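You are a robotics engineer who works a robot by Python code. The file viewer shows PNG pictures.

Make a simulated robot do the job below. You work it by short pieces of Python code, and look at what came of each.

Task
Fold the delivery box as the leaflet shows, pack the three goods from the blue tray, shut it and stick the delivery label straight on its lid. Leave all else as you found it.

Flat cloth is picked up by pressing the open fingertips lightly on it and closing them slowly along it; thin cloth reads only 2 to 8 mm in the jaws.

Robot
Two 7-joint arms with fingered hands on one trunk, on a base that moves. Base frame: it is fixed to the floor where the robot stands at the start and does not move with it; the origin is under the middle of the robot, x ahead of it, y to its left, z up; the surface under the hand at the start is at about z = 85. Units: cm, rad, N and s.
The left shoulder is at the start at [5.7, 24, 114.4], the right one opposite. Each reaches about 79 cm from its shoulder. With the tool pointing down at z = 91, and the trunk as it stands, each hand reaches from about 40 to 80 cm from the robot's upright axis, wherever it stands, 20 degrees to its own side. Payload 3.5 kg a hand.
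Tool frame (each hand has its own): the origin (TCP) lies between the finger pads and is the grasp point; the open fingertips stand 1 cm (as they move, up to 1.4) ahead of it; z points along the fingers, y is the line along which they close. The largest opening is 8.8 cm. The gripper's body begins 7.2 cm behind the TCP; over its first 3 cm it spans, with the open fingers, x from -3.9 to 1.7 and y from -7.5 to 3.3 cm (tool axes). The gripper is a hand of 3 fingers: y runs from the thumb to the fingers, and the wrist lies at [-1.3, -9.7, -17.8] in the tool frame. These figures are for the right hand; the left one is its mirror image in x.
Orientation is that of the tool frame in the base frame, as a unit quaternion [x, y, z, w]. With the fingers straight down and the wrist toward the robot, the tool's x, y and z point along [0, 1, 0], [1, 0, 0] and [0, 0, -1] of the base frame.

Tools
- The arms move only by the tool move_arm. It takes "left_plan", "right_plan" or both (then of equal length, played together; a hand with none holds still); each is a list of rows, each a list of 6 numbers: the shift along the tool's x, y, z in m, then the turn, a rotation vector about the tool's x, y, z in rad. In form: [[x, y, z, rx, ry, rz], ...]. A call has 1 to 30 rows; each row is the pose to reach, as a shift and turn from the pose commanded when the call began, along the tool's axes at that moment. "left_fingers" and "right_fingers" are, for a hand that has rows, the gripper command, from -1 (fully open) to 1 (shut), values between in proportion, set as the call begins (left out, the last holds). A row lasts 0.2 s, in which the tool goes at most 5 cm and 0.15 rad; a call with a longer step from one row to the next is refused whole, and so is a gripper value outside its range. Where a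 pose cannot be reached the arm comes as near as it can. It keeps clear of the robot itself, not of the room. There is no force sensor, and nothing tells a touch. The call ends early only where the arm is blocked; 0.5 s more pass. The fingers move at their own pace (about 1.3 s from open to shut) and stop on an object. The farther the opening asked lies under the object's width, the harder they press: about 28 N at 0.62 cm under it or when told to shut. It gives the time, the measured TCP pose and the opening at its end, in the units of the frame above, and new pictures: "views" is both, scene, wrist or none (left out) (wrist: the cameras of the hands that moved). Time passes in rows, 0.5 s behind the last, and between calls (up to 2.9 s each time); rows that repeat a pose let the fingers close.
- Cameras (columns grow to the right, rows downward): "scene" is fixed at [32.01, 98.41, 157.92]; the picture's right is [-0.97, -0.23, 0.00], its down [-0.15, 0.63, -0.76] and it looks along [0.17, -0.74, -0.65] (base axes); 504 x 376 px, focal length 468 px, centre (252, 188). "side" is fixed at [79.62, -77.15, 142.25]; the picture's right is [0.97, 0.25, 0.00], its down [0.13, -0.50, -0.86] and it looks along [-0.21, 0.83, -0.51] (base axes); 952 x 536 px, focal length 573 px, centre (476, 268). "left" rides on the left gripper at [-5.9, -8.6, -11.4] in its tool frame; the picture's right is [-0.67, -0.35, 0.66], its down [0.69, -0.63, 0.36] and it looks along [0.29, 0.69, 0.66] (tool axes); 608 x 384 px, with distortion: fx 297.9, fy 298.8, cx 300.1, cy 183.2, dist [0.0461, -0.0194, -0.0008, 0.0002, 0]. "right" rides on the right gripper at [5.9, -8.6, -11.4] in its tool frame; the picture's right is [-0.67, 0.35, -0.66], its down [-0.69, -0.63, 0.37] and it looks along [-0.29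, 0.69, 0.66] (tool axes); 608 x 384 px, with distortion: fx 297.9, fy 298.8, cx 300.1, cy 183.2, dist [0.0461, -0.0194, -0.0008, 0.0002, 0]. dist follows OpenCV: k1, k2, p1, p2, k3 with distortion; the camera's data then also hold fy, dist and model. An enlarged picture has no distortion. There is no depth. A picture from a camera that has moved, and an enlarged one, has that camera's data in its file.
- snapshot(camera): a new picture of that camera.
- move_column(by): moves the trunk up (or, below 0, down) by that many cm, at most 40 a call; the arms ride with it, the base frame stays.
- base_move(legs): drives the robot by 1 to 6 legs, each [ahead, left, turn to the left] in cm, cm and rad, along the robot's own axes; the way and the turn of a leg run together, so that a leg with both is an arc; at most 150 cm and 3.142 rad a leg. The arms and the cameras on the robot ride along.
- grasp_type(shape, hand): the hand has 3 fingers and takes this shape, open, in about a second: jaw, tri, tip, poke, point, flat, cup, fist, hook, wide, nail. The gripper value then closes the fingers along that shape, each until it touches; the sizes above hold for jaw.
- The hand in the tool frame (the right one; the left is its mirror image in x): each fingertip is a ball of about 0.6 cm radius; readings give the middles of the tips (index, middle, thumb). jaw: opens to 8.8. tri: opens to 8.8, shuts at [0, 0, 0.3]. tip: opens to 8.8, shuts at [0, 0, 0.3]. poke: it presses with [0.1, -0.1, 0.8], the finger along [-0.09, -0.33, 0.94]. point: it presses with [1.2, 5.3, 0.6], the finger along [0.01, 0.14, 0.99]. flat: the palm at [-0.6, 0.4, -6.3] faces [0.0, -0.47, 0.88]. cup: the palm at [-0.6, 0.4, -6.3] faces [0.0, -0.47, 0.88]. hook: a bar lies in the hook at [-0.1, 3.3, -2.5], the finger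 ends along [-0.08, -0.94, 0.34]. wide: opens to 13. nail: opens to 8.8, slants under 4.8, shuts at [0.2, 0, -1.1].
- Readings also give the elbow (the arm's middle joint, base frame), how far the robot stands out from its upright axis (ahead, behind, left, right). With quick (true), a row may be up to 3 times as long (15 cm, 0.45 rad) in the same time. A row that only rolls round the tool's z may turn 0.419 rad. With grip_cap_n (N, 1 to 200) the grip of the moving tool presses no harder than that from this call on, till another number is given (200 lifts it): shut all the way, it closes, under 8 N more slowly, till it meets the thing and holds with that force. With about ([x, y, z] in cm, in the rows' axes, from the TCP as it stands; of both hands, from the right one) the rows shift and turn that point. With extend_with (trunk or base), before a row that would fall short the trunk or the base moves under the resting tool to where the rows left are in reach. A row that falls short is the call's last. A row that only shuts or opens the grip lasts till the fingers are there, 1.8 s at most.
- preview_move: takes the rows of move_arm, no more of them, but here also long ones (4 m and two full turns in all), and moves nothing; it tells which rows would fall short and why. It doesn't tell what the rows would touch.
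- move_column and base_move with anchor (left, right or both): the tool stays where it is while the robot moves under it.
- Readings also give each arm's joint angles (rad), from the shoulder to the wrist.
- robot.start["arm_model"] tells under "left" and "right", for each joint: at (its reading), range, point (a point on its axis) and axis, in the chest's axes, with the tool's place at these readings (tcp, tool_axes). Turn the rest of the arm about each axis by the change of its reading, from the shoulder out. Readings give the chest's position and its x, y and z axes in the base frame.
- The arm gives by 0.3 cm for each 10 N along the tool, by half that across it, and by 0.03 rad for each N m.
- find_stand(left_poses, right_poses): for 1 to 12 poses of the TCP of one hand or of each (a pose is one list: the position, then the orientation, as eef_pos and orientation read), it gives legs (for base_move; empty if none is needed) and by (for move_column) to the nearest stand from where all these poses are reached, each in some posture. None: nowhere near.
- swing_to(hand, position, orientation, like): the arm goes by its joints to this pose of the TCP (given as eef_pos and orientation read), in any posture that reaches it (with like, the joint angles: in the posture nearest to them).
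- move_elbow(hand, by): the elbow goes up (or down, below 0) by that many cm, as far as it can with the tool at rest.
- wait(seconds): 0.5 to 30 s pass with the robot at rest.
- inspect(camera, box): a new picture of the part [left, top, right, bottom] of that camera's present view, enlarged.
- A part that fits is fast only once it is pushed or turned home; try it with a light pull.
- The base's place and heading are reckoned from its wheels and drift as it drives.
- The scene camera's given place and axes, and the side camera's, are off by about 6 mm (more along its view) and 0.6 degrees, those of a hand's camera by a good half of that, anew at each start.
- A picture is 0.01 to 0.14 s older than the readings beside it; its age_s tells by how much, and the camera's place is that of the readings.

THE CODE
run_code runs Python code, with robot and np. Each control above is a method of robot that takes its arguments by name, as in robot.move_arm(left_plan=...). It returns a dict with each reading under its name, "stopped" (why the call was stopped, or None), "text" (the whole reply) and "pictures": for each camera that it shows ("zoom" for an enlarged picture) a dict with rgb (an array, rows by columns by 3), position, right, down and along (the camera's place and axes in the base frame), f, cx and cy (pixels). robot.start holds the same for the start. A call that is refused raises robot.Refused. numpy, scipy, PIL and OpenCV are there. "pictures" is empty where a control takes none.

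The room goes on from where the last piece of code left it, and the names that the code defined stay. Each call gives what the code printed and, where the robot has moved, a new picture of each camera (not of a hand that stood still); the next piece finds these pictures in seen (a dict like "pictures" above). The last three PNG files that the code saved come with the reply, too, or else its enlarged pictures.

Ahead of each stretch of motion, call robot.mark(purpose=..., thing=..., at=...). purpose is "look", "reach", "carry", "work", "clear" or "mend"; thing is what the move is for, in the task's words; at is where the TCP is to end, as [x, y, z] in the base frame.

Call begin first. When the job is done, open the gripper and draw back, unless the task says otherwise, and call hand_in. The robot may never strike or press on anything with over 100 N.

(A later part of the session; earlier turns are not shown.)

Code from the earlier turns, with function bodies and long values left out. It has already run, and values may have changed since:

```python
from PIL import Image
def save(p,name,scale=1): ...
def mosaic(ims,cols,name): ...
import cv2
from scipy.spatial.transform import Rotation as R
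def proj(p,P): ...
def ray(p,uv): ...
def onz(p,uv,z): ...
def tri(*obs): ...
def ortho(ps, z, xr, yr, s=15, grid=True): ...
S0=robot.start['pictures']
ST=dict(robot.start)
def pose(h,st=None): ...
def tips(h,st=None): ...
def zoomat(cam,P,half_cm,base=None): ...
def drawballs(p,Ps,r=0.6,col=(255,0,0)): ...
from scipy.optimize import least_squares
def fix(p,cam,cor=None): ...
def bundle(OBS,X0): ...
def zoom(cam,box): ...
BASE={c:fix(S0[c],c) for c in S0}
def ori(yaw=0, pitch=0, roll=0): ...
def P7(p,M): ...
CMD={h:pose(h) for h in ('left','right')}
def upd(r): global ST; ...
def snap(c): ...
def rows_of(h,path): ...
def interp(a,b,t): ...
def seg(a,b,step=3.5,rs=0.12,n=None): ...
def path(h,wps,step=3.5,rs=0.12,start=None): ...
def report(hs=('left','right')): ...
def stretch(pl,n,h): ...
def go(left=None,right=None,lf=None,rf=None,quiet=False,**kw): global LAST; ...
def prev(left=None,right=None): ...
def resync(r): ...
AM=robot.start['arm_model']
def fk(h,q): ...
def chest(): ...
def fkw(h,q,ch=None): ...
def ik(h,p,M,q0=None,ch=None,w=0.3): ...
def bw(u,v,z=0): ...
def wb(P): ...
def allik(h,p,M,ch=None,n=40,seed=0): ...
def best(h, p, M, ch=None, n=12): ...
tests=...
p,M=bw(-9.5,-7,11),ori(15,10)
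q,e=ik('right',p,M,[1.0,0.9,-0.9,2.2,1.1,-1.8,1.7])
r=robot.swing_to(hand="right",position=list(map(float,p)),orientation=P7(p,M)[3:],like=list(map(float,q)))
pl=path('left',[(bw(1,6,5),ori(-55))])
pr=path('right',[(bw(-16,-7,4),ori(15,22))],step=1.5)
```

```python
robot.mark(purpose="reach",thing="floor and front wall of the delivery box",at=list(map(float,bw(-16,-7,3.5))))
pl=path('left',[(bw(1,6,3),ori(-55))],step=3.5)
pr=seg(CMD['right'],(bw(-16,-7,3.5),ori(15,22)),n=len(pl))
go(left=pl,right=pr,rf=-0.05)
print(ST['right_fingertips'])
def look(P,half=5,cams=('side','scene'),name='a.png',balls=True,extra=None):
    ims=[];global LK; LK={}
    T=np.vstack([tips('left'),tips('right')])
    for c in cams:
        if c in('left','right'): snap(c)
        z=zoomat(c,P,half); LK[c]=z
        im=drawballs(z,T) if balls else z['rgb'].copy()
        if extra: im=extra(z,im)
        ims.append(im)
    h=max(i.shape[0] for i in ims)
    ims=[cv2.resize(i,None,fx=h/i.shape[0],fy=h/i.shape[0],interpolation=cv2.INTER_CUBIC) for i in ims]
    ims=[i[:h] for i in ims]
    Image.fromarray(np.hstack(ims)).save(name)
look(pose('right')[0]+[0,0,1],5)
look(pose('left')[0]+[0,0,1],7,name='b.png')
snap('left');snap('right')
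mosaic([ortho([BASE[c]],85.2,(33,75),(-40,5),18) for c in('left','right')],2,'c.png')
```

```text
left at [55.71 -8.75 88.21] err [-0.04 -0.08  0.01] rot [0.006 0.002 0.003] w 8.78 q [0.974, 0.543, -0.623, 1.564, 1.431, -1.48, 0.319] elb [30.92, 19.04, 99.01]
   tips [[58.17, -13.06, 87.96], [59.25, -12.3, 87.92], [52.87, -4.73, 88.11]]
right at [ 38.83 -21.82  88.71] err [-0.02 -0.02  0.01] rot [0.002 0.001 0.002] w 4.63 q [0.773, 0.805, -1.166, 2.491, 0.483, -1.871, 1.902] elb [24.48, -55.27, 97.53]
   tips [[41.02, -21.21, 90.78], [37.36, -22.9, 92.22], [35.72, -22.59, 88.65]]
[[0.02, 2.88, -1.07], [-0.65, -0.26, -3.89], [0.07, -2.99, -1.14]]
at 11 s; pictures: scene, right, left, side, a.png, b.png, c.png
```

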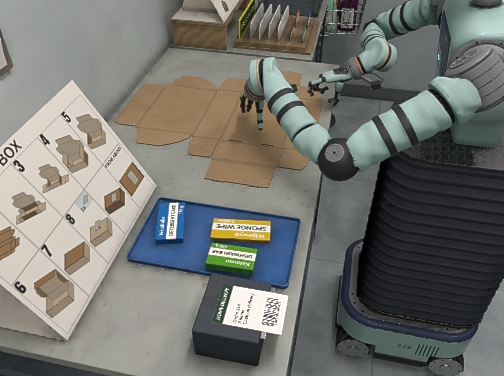

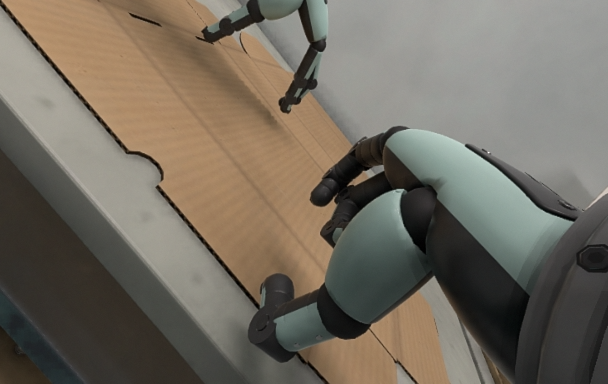

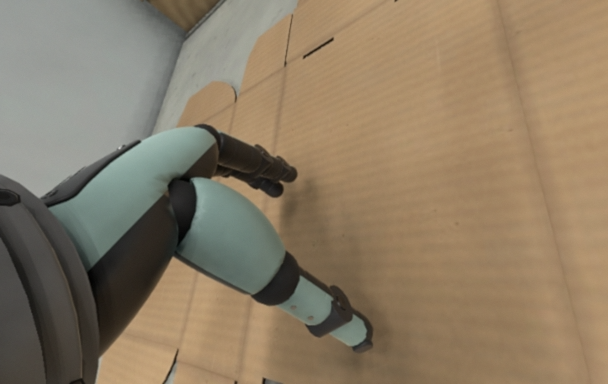

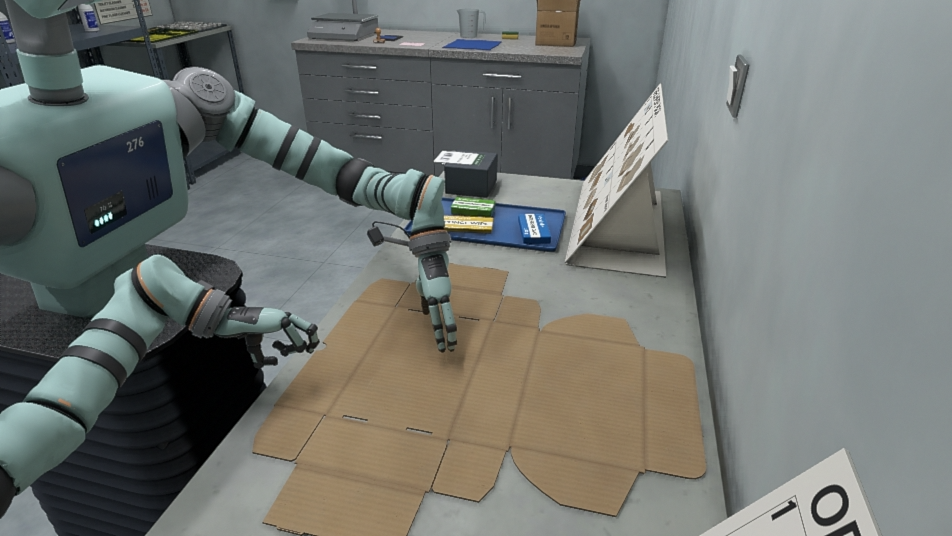

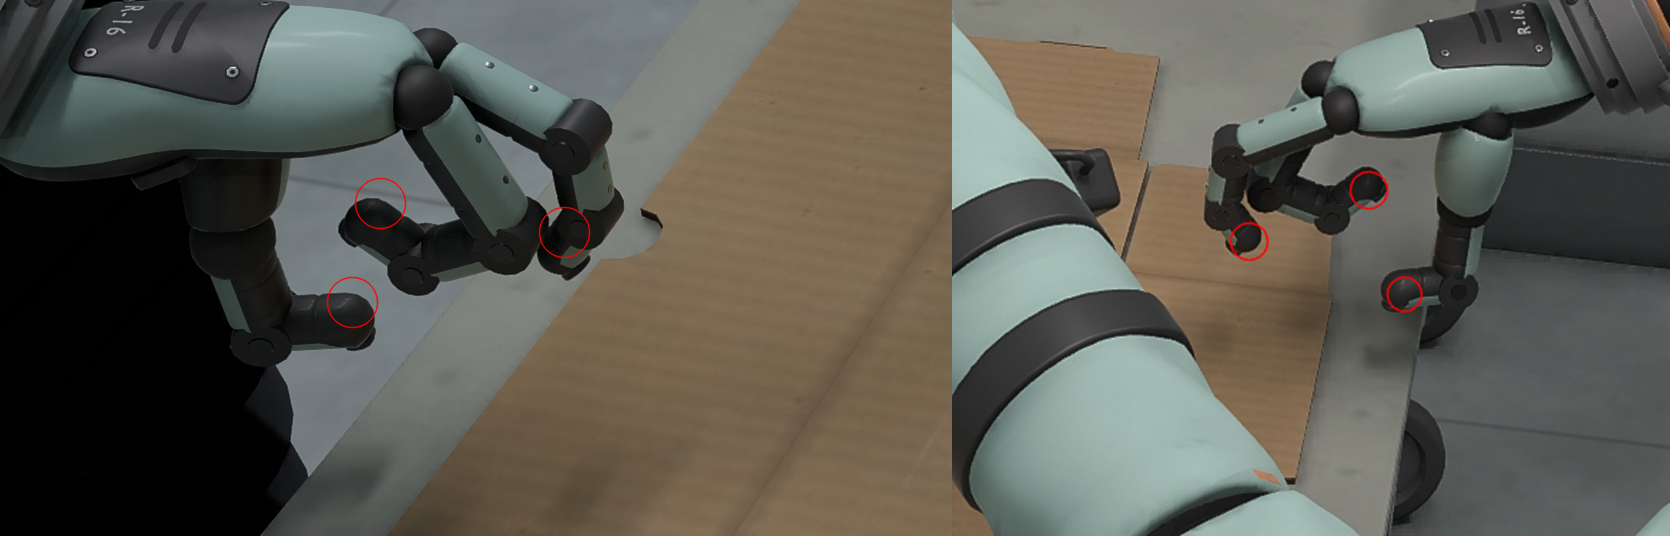

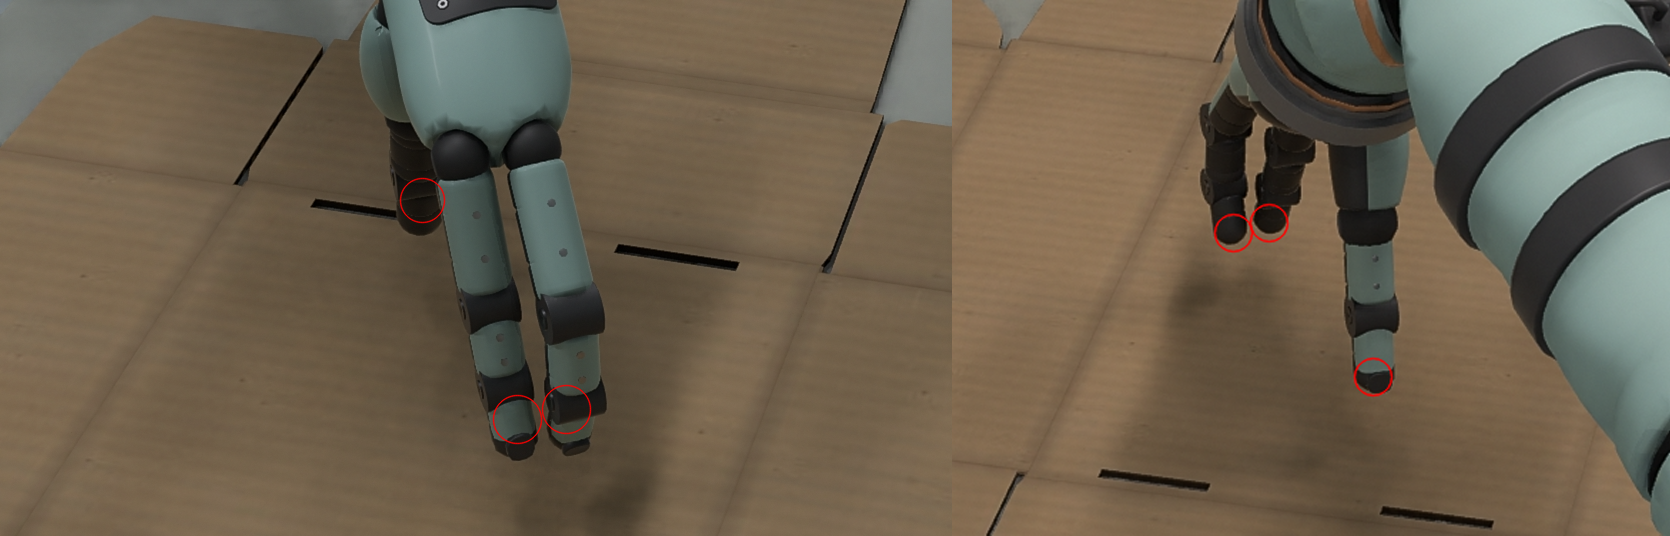

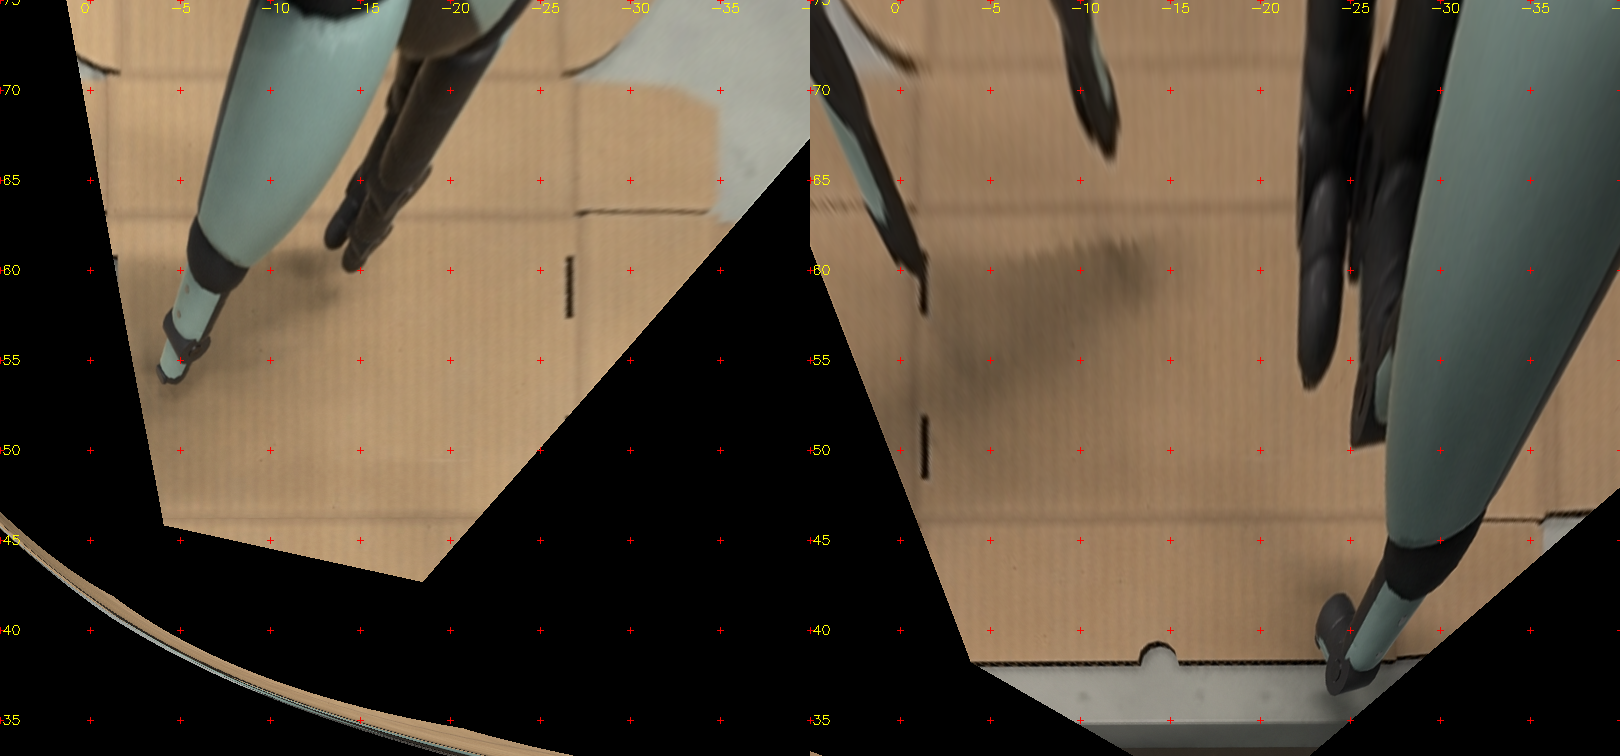

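```python
ODO=np.array([0.0,0.42,0.0,0.0]) # reading frame = world + ODO (dx,dy,dz,yaw about the box)
fix0=fix
def fix(p,cam,cor=None):
    q=fix0(p,cam,cor)
    if cam in('side','scene'):
        Rz=R.from_euler('z',ODO[3]).as_matrix(); c=np.array([55,-15,85.])
        q['position']=Rz@(q['position']-c)+c+ODO[:3]
        for k in('right','down','along'): q[k]=Rz@q[k]
    return q
snap('side');snap('scene')
BOX=[np.array([54.78,-14.27,85.2]),0.006]
def tipp(h,i,P,M,loc=None):
    t=np.array(ST[h+'_fingertips'][i] if loc is None else loc); return (np.array(P)-M@t,M)
robot.mark(purpose="reach",thing="floor and front wall of the delivery box",at=list(map(float,tipp('right',2,bw(-17.8,-8,0.45),ori(8,9))[0])))
pl=path('left',[(bw(1,5.6,0.5),None)],step=0.7)
pr=path('right',[tipp('right',2,bw(-17.8,-8,1.3),ori(8,9)),tipp('right',2,bw(-17.8,-8,0.5),ori(8,9))+(0.5,)])
prev(left=pl,right=pr)
go(left=pl,right=pr)
print(ST['right_fingertips'],ST['left_fingertips'])
look(tips('right')[2],2.5,cams=('side','right'))
look(pose('left')[0],7,name='b.png')
```

```text
every row is in reach
left fingertips at the last pose, as now bent (base frame): [[58.1, -13.0, 85.6], [59.3, -12.3, 85.5], [52.9, -4.6, 85.7]]
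right fingertips at the last pose, as now bent (base frame): [[42.8, -21.6, 86.6], [39.3, -22.8, 88.8], [37.0, -22.3, 85.7]]
left at [55.54 -8.77 86.21] err [-0.21 -0.11  0.51] rot [-0.004 -0.008  0.001] w 8.74 q [0.935, 0.525, -0.628, 1.538, 1.384, -1.421, 0.265] elb [29.96, 18.85, 97.99]
   tips [[57.99, -13.08, 86.03], [59.08, -12.33, 85.99], [52.71, -4.75, 86.04]]
right at [ 40.21 -22.03  85.01] err [ 0.07 -0.02 -0.03] rot [-0.003  0.004  0.001] w 4.64 q [0.78, 0.71, -1.073, 2.328, 0.784, -1.993, 1.948] elb [25.29, -53.24, 96.02]
   tips [[42.86, -21.63, 86.51], [39.46, -22.78, 88.82], [37.1, -22.4, 85.68]]
[[0.02, 2.88, -1.07], [-0.65, -0.26, -3.89], [0.07, -2.99, -1.14]] [[-0.47, 4.94, 0.22], [0.85, 4.94, 0.26], [-0.01, -4.92, 0.13]]
at 12 s; pictures: scene, right, left, side, a.png, b.png
```

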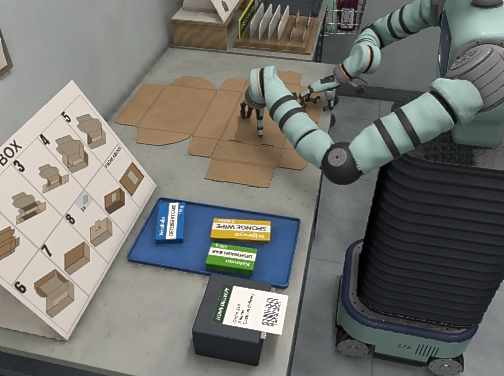

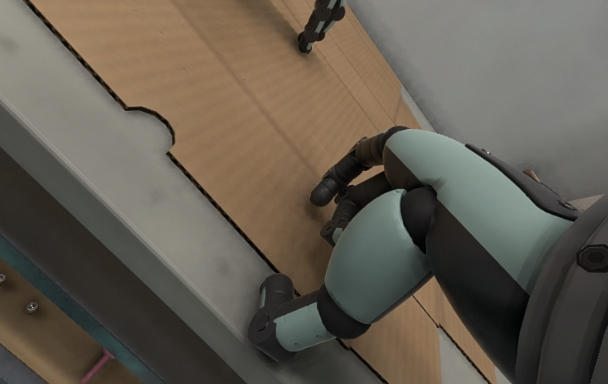

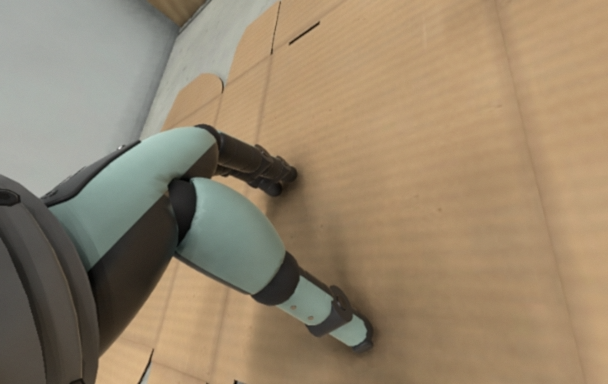

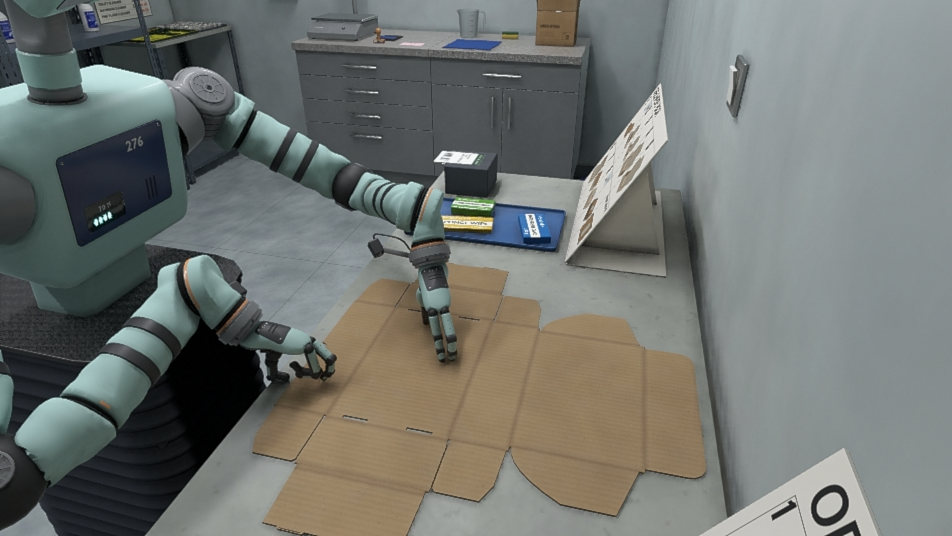

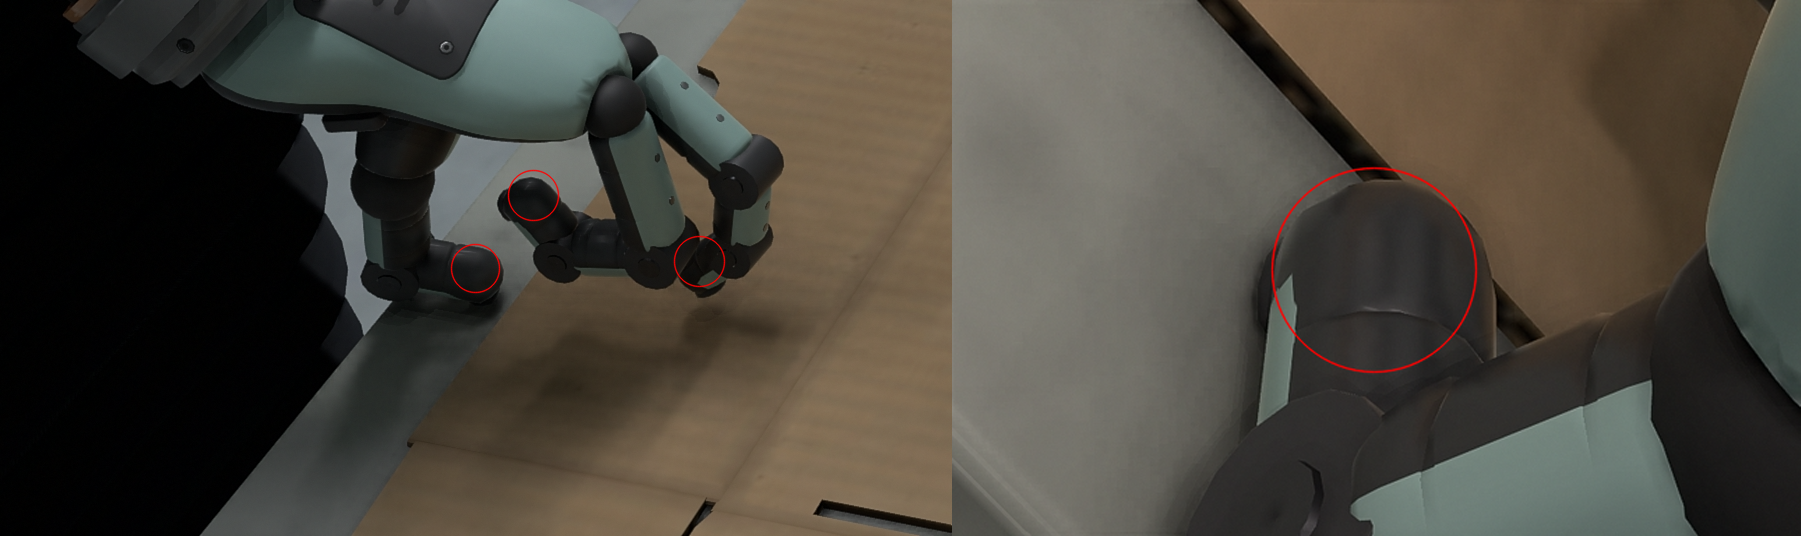

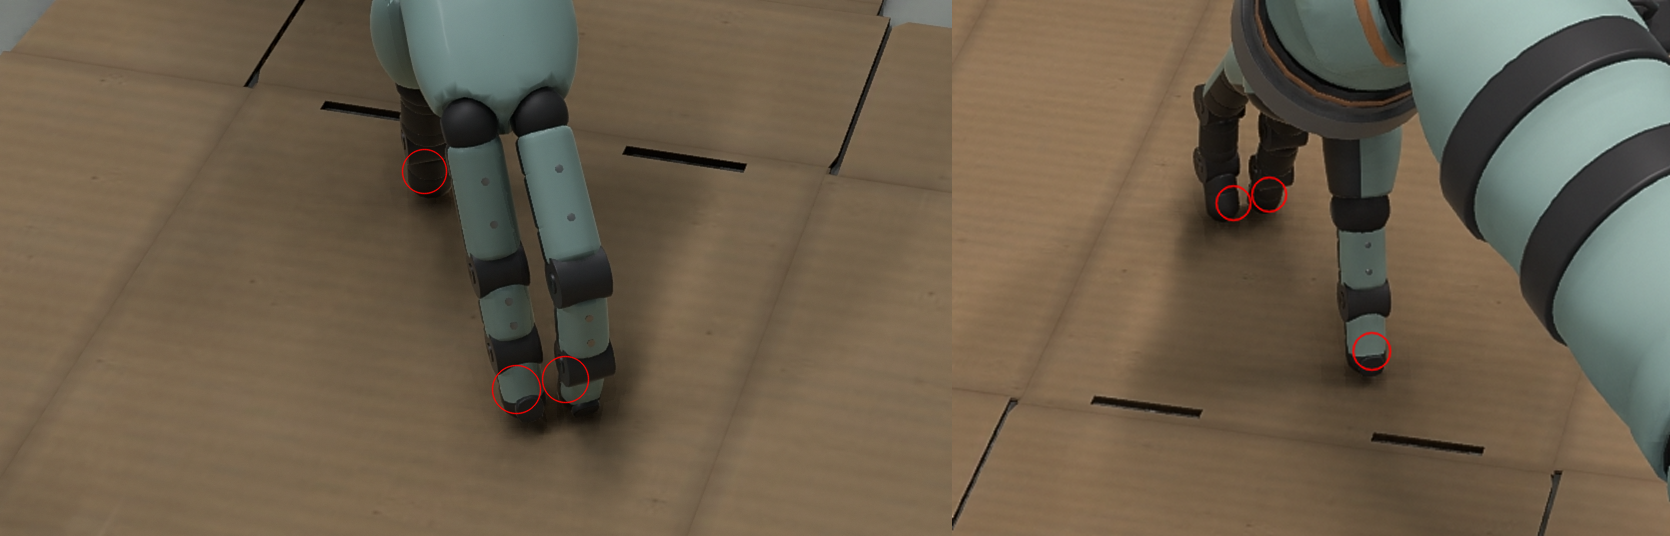

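```python
robot.mark(purpose="work",thing="front wall of the delivery box",at=list(map(float,tipp('right',2,bw(-16.0,-8,0.35),ori(8,9))[0])))
pr=path('right',[tipp('right',2,bw(-17.5,-8,0.33),ori(8,9)),tipp('right',2,bw(-16.2,-8,0.33),ori(8,9))],step=0.45)
go(right=pr)
print(ST['right_fingertips'],ST['left_fingertips']); report(['left'])
look(tips('right')[2],2.5,cams=('side','right'))
```

```text
right at [ 41.47 -22.04  85.02] err [-0.27 -0.04  0.15] rot [-0.006  0.006  0.002] w 4.74 q [0.803, 0.712, -1.061, 2.286, 0.792, -1.943, 1.913] elb [25.85, -53.22, 96.77]
   tips [[44.13, -21.63, 86.51], [40.73, -22.78, 88.83], [38.33, -22.49, 85.6]]
[[0.02, 2.88, -1.07], [-0.65, -0.26, -3.89], [-0.01, -3.05, -1.05]] [[-0.47, 4.94, 0.22], [1.04, 5.25, 0.24], [-0.01, -4.92, 0.13]]
left at [55.55 -8.79 86.21] err [-0.2  -0.13  0.51] rot [-0.001 -0.011  0.005] w 8.79 q [0.935, 0.524, -0.628, 1.536, 1.382, -1.419, 0.264] elb [29.96, 18.85, 97.99]
   tips [[58.02, -13.09, 86.02], [59.43, -12.48, 86.01], [52.7, -4.78, 86.05]]
at 13 s; pictures: scene, right, side, a.png
```

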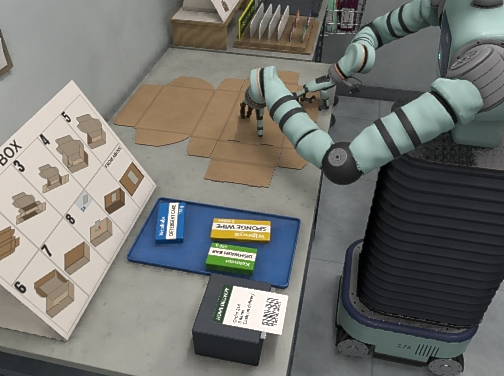

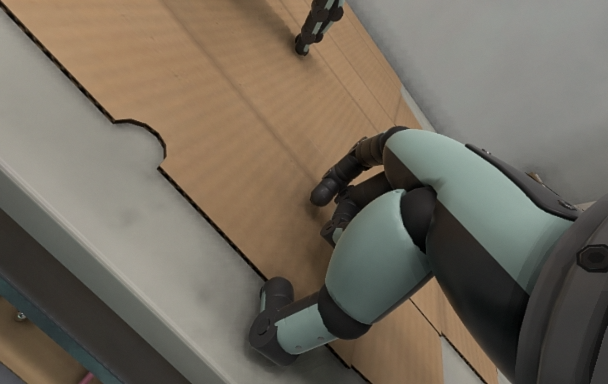

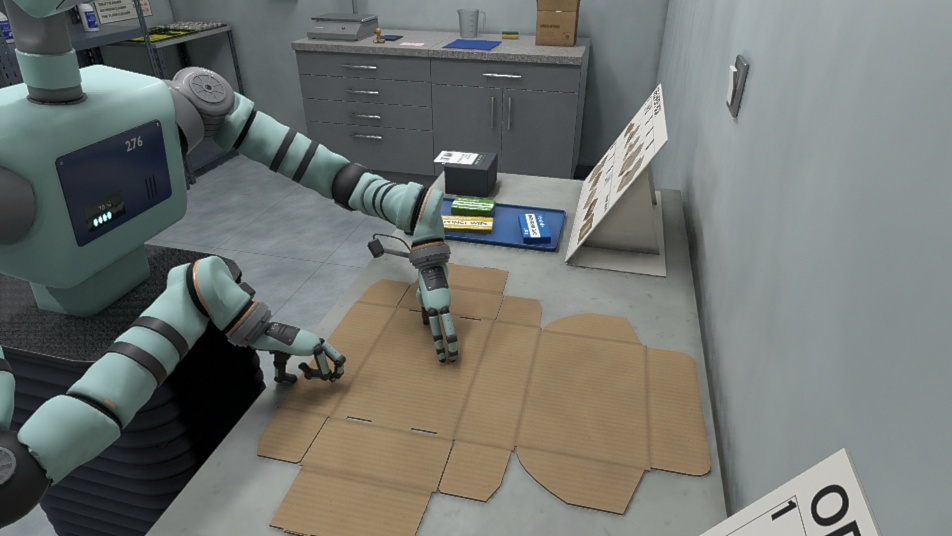

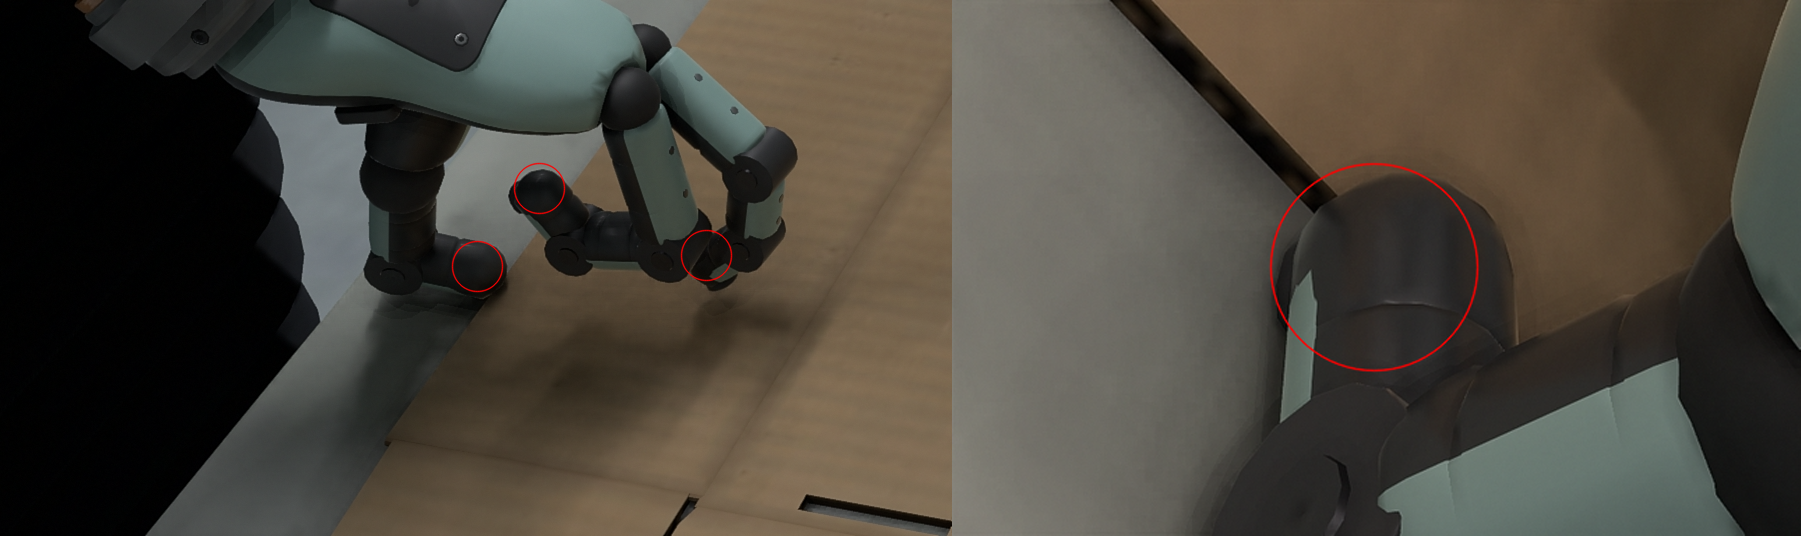

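```python
p0,M=CMD['right']
pr=[(p0+np.array([8.4*(1-np.cos(a)),0,8.4*np.sin(a)]),M) for a in np.radians([3,6,9,12])]
robot.mark(purpose="work",thing="front wall of the delivery box",at=list(map(float,pr[-1][0])))
go(right=pr)
print(ST['right_fingertips'],ST['left_fingertips']); report(['left'])
look(tips('right')[2],2.5,cams=('side','right'))
```

```text
right at [ 41.84 -22.    86.55] err [-0.08  0.   -0.07] rot [-0.004  0.002  0.001] w 4.59 q [0.833, 0.712, -1.037, 2.306, 0.853, -1.991, 1.934] elb [26.33, -53.0, 97.39]
   tips [[44.49, -21.6, 88.05], [41.08, -22.75, 90.36], [38.82, -22.41, 87.15]]
[[0.02, 2.88, -1.07], [-0.65, -0.26, -3.89], [0.01, -2.92, -1.06]] [[-0.47, 4.94, 0.22], [0.98, 5.04, 0.29], [-0.01, -4.92, 0.13]]
left at [55.73 -8.78 86.21] err [-0.02 -0.12  0.51] rot [-0.005 -0.01   0.005] w 8.79 q [0.934, 0.525, -0.627, 1.541, 1.381, -1.417, 0.267] elb [30.29, 18.98, 98.1]
   tips [[58.2, -13.09, 86.04], [59.44, -12.33, 85.98], [52.88, -4.77, 86.03]]
at 15 s; pictures: scene, right, side, a.png
```

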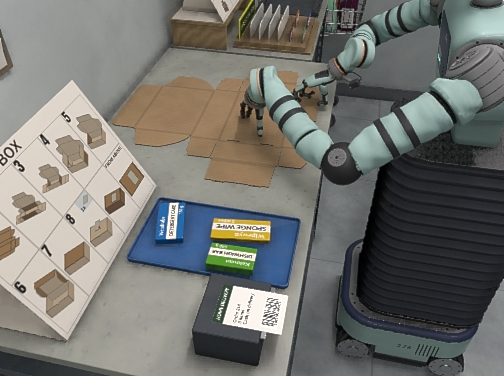

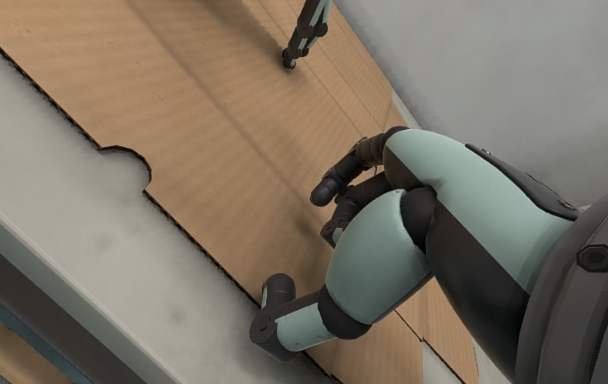

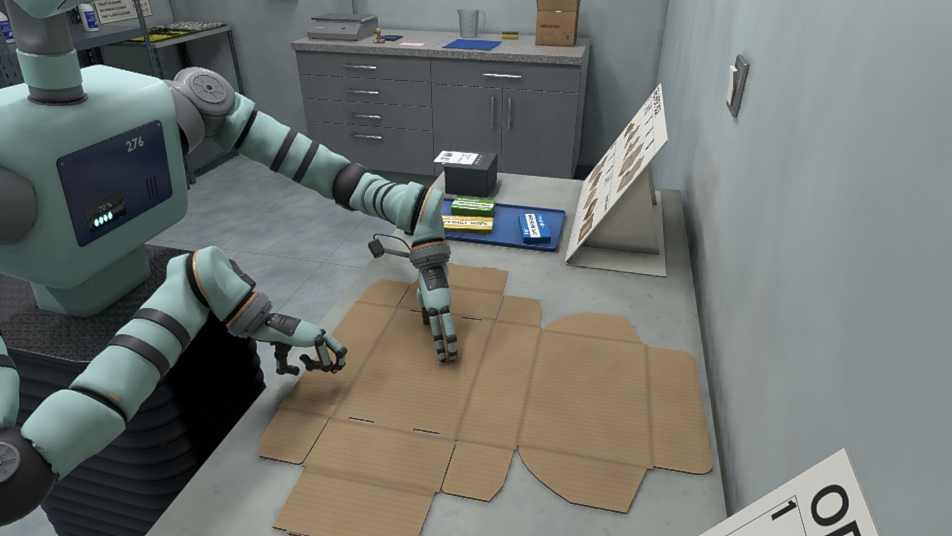

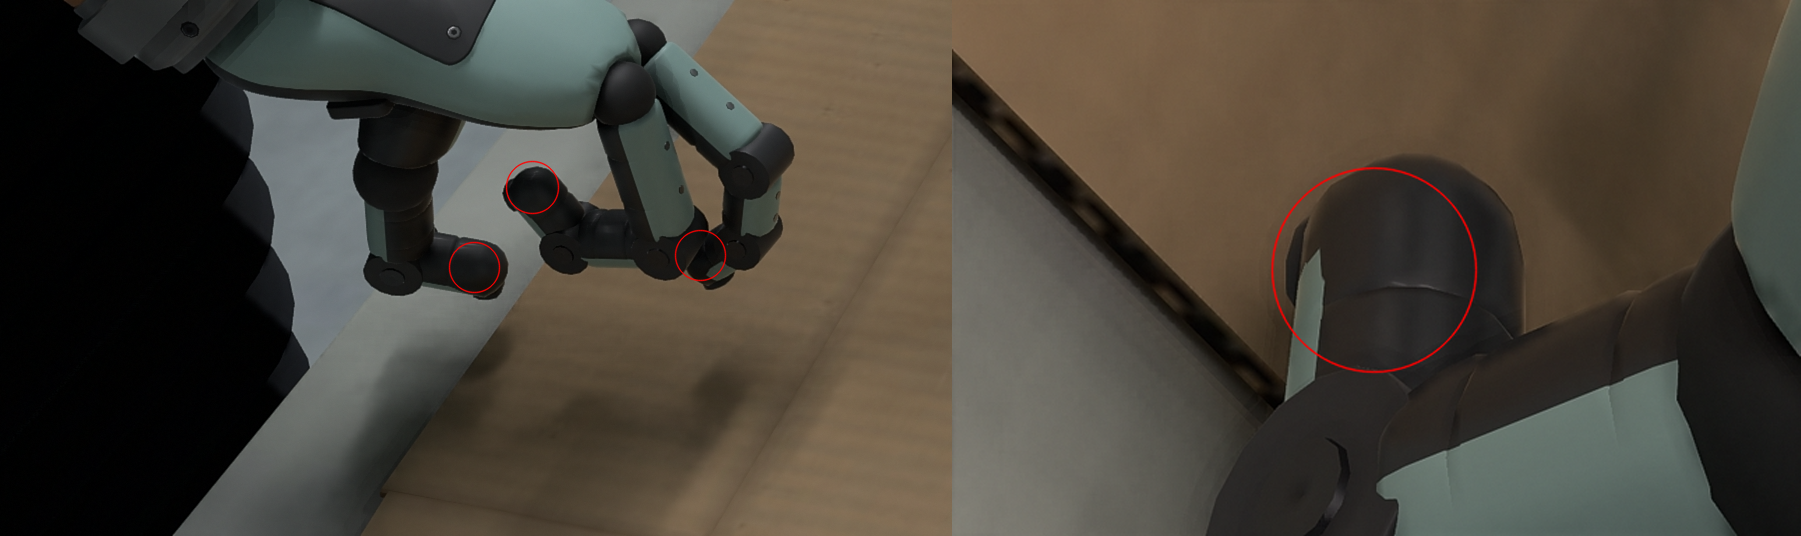

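```python
ANG=dict(front=0,back=0,lid=0,tuck=0,eFL=0,eFR=0,eBL=0,eBR=0,sL=0,sR=0,pL=0,pR=0,iL=0,iR=0,wL=0,wR=0)
TILT=[0.0,0.0]
def Tm(Rm=np.eye(3),t=(0,0,0)):
    A=np.eye(4);A[:3,:3]=Rm;A[:3,3]=t;return A
def rz(d): return R.from_euler('z',d,degrees=True).as_matrix()
def fold(d): return Tm(R.from_euler('y',-d,degrees=True).as_matrix())
def rect(l,w): return [(0,-w),(l,-w),(l,w),(0,w)]
def model(ang=None,box=None,tilt=None):
    a=dict(ANG); a.update(ang or {}); box=box or BOX; tilt=TILT if tilt is None else tilt
    B=Tm(rz(np.degrees(box[1]))@R.from_euler('yx',[-tilt[0],tilt[1]],degrees=True).as_matrix(),box[0]); F={};P={}
    F['base']=B; P['base']=[(-8.65,-13.55),(8.65,-13.55),(8.65,13.55),(-8.65,13.55)]
    # each panel: x away from its crease, z its inner normal
    F['front']=B@Tm(rz(180),(-8.65,0,0))@fold(a['front']); P['front']=rect(7.85,13.3)
    F['back']=B@Tm(rz(0),(8.65,0,0))@fold(a['back']); P['back']=rect(7.9,13.3)
    F['lid']=F['back']@Tm(t=(7.9,0,0))@fold(a['lid']); P['lid']=rect(16.75,12.5)
    F['tuck']=F['lid']@Tm(t=(16.75,0,0))@fold(a['tuck']); P['tuck']=[(0,-12),(5.3,-12),(6.7,-11.3),(7.35,-9.8),(7.35,9.8),(6.7,11.3),(5.3,12),(0,12)]
    ear=[(0.2,0),(0.25,7.7),(0.6,8.1),(6.05,8.1),(7.25,5.6),(7.6,0)]
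    wing=[(0.2,0),(0.45,1.1),(2,3.4),(4.2,5.2),(7.4,7),(13.6,7),(16.1,0)]
    for n,par,s,w,poly in (('eFL','front',-1,13.3,ear),('eFR','front',1,13.3,ear),('eBL','back',1,13.3,ear),('eBR','back',-1,13.3,ear),('wL','lid',1,12.5,wing),('wR','lid',-1,12.5,wing)):
        F[n]=F[par]@Tm(rz(90*s),(0,s*w,0))@fold(a[n]); P[n]=[(l,-s*d) for d,l in poly]
    for k,s in (('L',1),('R',-1)):
        F['s'+k]=B@Tm(rz(90*s),(0,s*13.55,0))@fold(a['s'+k]); P['s'+k]=rect(7.9,8.75)
        F['p'+k]=F['s'+k]@Tm(t=(7.9,0,0))@fold(a['p'+k]); P['p'+k]=rect(0.65,8.35)
        F['i'+k]=F['p'+k]@Tm(t=(0.65,0,0))@fold(a['i'+k]); P['i'+k]=[(0,-8.3),(7.8,-8),(7.8,8),(0,8.3)]
        for j,uu in enumerate((-4.6,4.6)):
            F['slot%s%d'%(k,j)]=B; P['slot%s%d'%(k,j)]=[(uu-1.75,s*12.72),(uu+1.75,s*12.72),(uu+1.75,s*13.17),(uu-1.75,s*13.17)]
    W={n:(F[n]@np.array([[x,y,0,1] for x,y in P[n]]).T).T[:,:3] for n in P}
    return F,W
def pp(n,x,y,z=0,**kw):
    return (model(**kw)[0][n]@np.array([x,y,z,1]))[:3]
def overlay(p,im=None,ang=None,col=(0,255,255),only=None):
    im=p['rgb'].copy() if im is None else im
    for n,w in model(ang)[1].items():
        if only and n not in only: continue
        pts=np.concatenate([np.linspace(w[i],w[(i+1)%len(w)],8) for i in range(len(w))])
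        u=proj(p,pts)-0.5
        d=(pts-p['position']); ok=(d@p['along'])/np.linalg.norm(d,axis=1)>0.55
        for i in range(len(u)-1):
            if ok[i] and ok[i+1] and np.abs(u[i:i+2]).max()<8000: cv2.line(im,tuple((u[i]*8).astype(int)),tuple((u[i+1]*8).astype(int)),col,1,cv2.LINE_AA,3)
    return im
def fitmodel(obs,free,verbose=True):
    # obs: (pic,uv,panel,(x,y[,z])); free: names of angles and/or 'xy','yaw','z','tilt'
    def unpack(v):
        a={};box=[BOX[0].copy(),BOX[1]];t=list(TILT);i=0
        for k in free:
            if k=='xy': box[0][:2]=v[i:i+2];i+=2
            elif k=='z': box[0][2]=v[i];i+=1
            elif k=='yaw': box[1]=v[i];i+=1
            elif k=='tilt': t=list(v[i:i+2]);i+=2
            else: a[k]=v[i];i+=1
        return a,box,t
    v0=[]
    for k in free: v0+= list(BOX[0][:2]) if k=='xy' else [BOX[0][2]] if k=='z' else [BOX[1]] if k=='yaw' else list(TILT) if k=='tilt' else [ANG[k]]
    v0=np.array(v0,float)
    def f(v):
        a,box,t=unpack(v); F,_=model(a,box,t); res=[]
        for p,uv,n,c in obs:
            P=(F[n]@np.array([c[0],c[1],c[2] if len(c)>2 else 0,1]))[:3]; d=(P-p['position'])@p['along']
            res+=list((proj(p,P[None])[0]-uv)*d/p['f'])
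        return np.concatenate([res,1e-4*(v-v0)])
    s=least_squares(f,v0); a,box,t=unpack(s.x)
    ANG.update({k:round(float(x),1) for k,x in a.items()}); BOX[0]=box[0];BOX[1]=box[1];TILT[:]=t
    if verbose: print('BOX',BOX,'tilt',np.round(TILT,1),{k:ANG[k] for k in a},'res',np.round(s.fun[:2*len(obs)],2))
snap('side'); Z=zoom('side',[230,245,730,527]); save(overlay(Z),'a.png',1.6)
# where the robot's bellows end in front
snap('scene'); z1=zoom('side',[100,200,340,335]); z2=zoom('scene',[330,60,504,190]); save(z1,'b.png'); save(z2,'c.png')
```

```text
at 15 s; pictures: a.png, b.png, c.png
```

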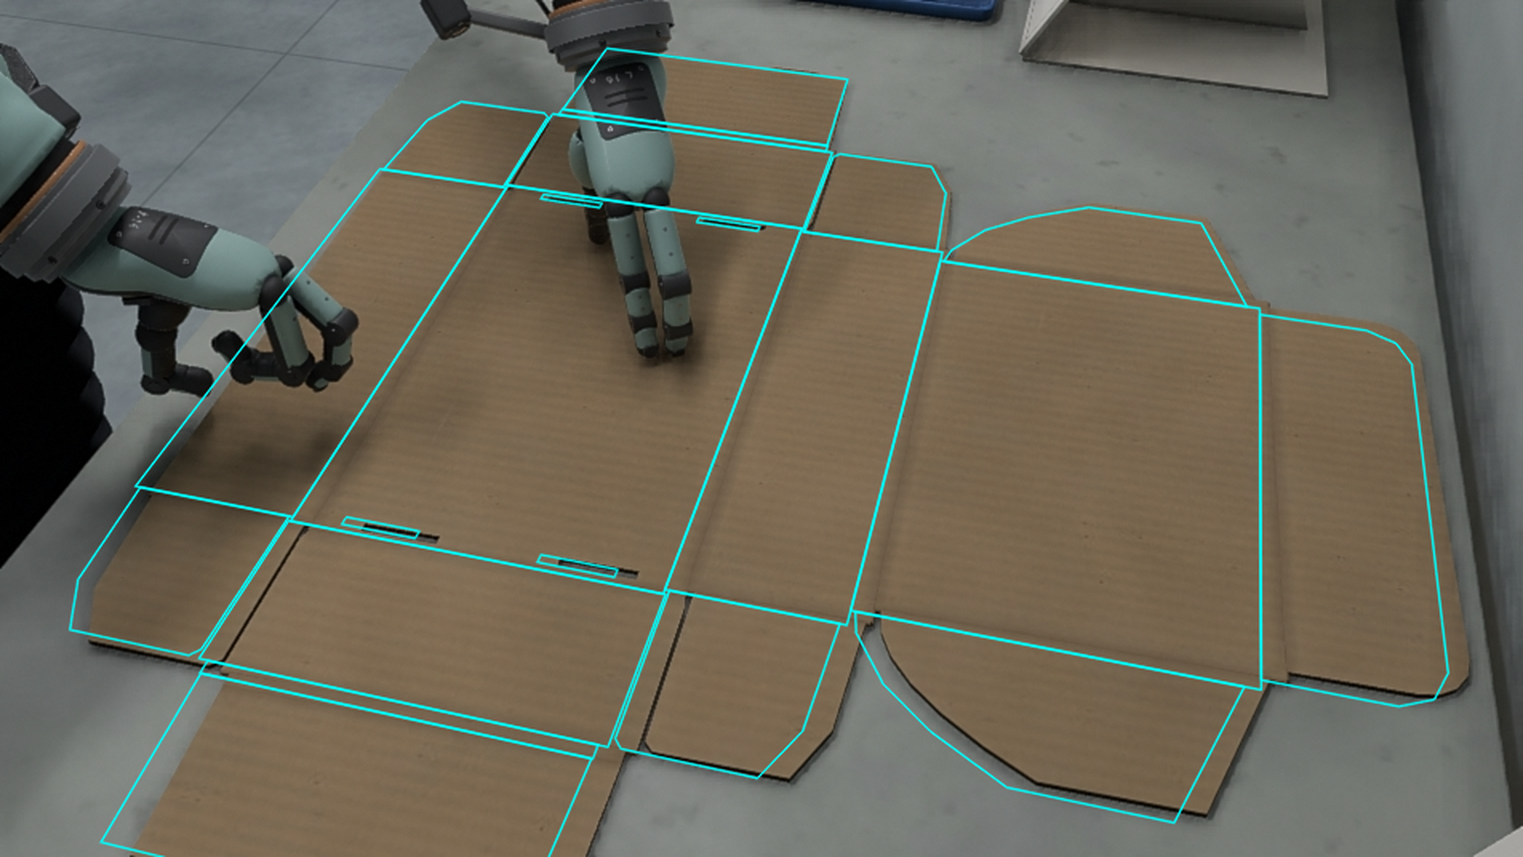

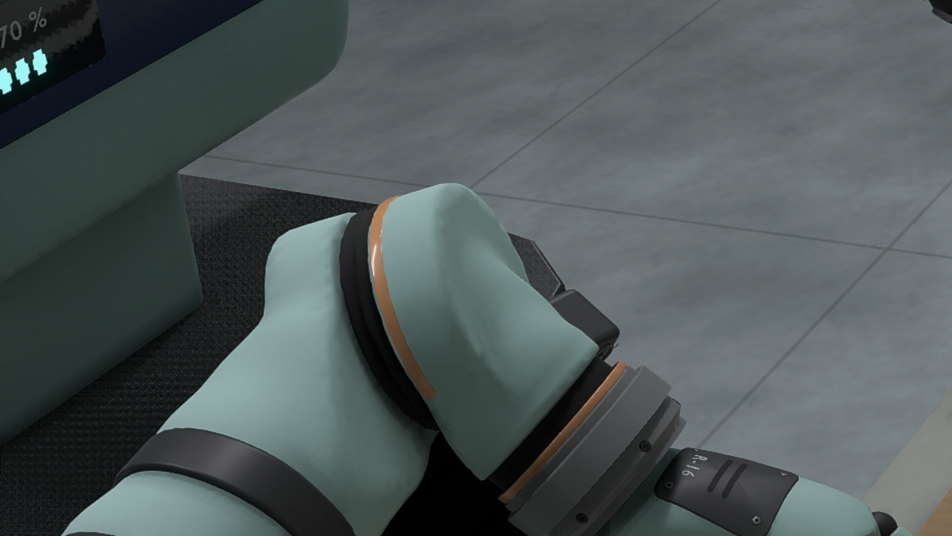

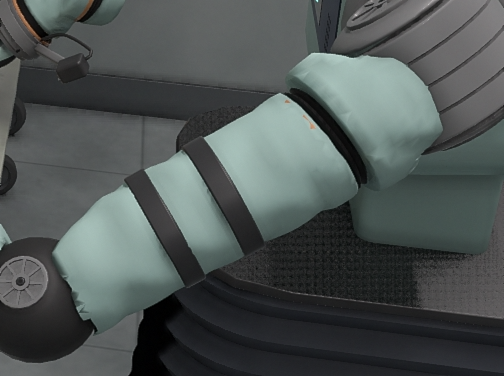

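```python
s=1.6
fitmodel([(Z,np.array(uv)/s,n,c) for uv,n,c in [((400,532),'base',(-4.6,-12.95)),((598,568),'base',(4.6,-12.95)),((1207,814),'wR',(7,13.6)),((90,641),'eFR',(8.1,-6.05)),((849,80),'iL',(7.8,-8)),((791,778),'eBR',(8.1,6.05))]],['xy','yaw'])
sd=fix0(S0['side'],'side'); sc=fix0(S0['scene'],'scene')
print(tri((sd,(205,303)),(sc,(397,129))))
for uv in [(287,235),(250,272),(222,298)]: print(onz(sd,uv,90),onz(sd,uv,95))
```

```text
BOX [array([ 55.471, -14.256,  85.2  ]), np.float64(0.027751927693481847)] tilt [0. 0.] {} res [ 0.01  0.07  0.08  0.03 -0.06  0.01  0.04  0.01  0.   -0.12 -0.06 -0.01]
(array([ 16.944, -12.667,  88.365]), array([0.13, 0.13]))
[19.104  9.983 90.   ] [24.913  1.593 95.   ]
[20.14  -4.249 90.   ] [ 25.85  -11.279  95.   ]
[ 20.429 -12.637  90.   ] [ 26.111 -18.865  95.   ]
at 15 s; pictures: none, as the robot has not moved
```

```python
M=CMD['right'][1]
prev(right=path('right',[tipp('right',2,bw(-18,-8,1.5),M),tipp('right',2,bw(-18,-8,-1.3),M),tipp('right',2,bw(-15.3,-8,-1.3),M)]))
def basemove(legs,**kw):
    x0=np.array(ST['robot x, y, heading']); 
    r=robot.base_move(legs=legs,**kw); upd(r); x1=np.array(ST['robot x, y, heading'])
    an=kw.get('anchor')
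    Rz=R.from_euler('z',x1[2]-x0[2]).as_matrix()
    for h in('left','right'):
        if an in(h,'both'): continue
        p,M=CMD[h]; CMD[h]=(Rz@(p-[x0[0],x0[1],0])+[x1[0],x1[1],0],Rz@M)
    print(r['stopped'],x1); report()
    return r
robot.mark(purpose="work",thing="delivery box blank, drawn to the table edge",at=[41.2,-8.7,86.1])
r=basemove([[-14.5,0,0]])
BOX[0]=BOX[0]+[-14.5,0,0]
snap('side'); Z=zoom('side',[110,245,610,527]); save(overlay(Z,drawballs(Z,np.vstack([tips('left'),tips('right')]))),'a.png',1.6)
```

```text
every row is in reach
right fingertips at the last pose, as now bent (base frame): [[46.1, -21.9, 84.9], [42.6, -23.1, 87.1], [40.4, -22.7, 83.9]]
None [-13.92  -14.15   -0.004]
left at [41.76 -8.85 86.25] err [ 0.19 -0.47  0.55] rot [-0.01  -0.007  0.005] w 8.75 q [0.934, 0.525, -0.625, 1.539, 1.386, -1.414, 0.26] elb [16.22, 18.71, 97.89]
   tips [[44.22, -13.16, 86.09], [45.21, -12.27, 85.92], [38.92, -4.84, 86.06]]
right at [ 27.98 -21.88  86.76] err [ 0.26 -0.2   0.14] rot [-0.002  0.001  0.001] w 4.58 q [0.833, 0.714, -1.035, 2.304, 0.853, -1.988, 1.932] elb [12.7, -53.11, 97.37]
   tips [[30.63, -21.49, 88.26], [27.22, -22.63, 90.56], [24.96, -22.29, 87.35]]
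at 17 s; pictures: scene, right, left, side, a.png
```

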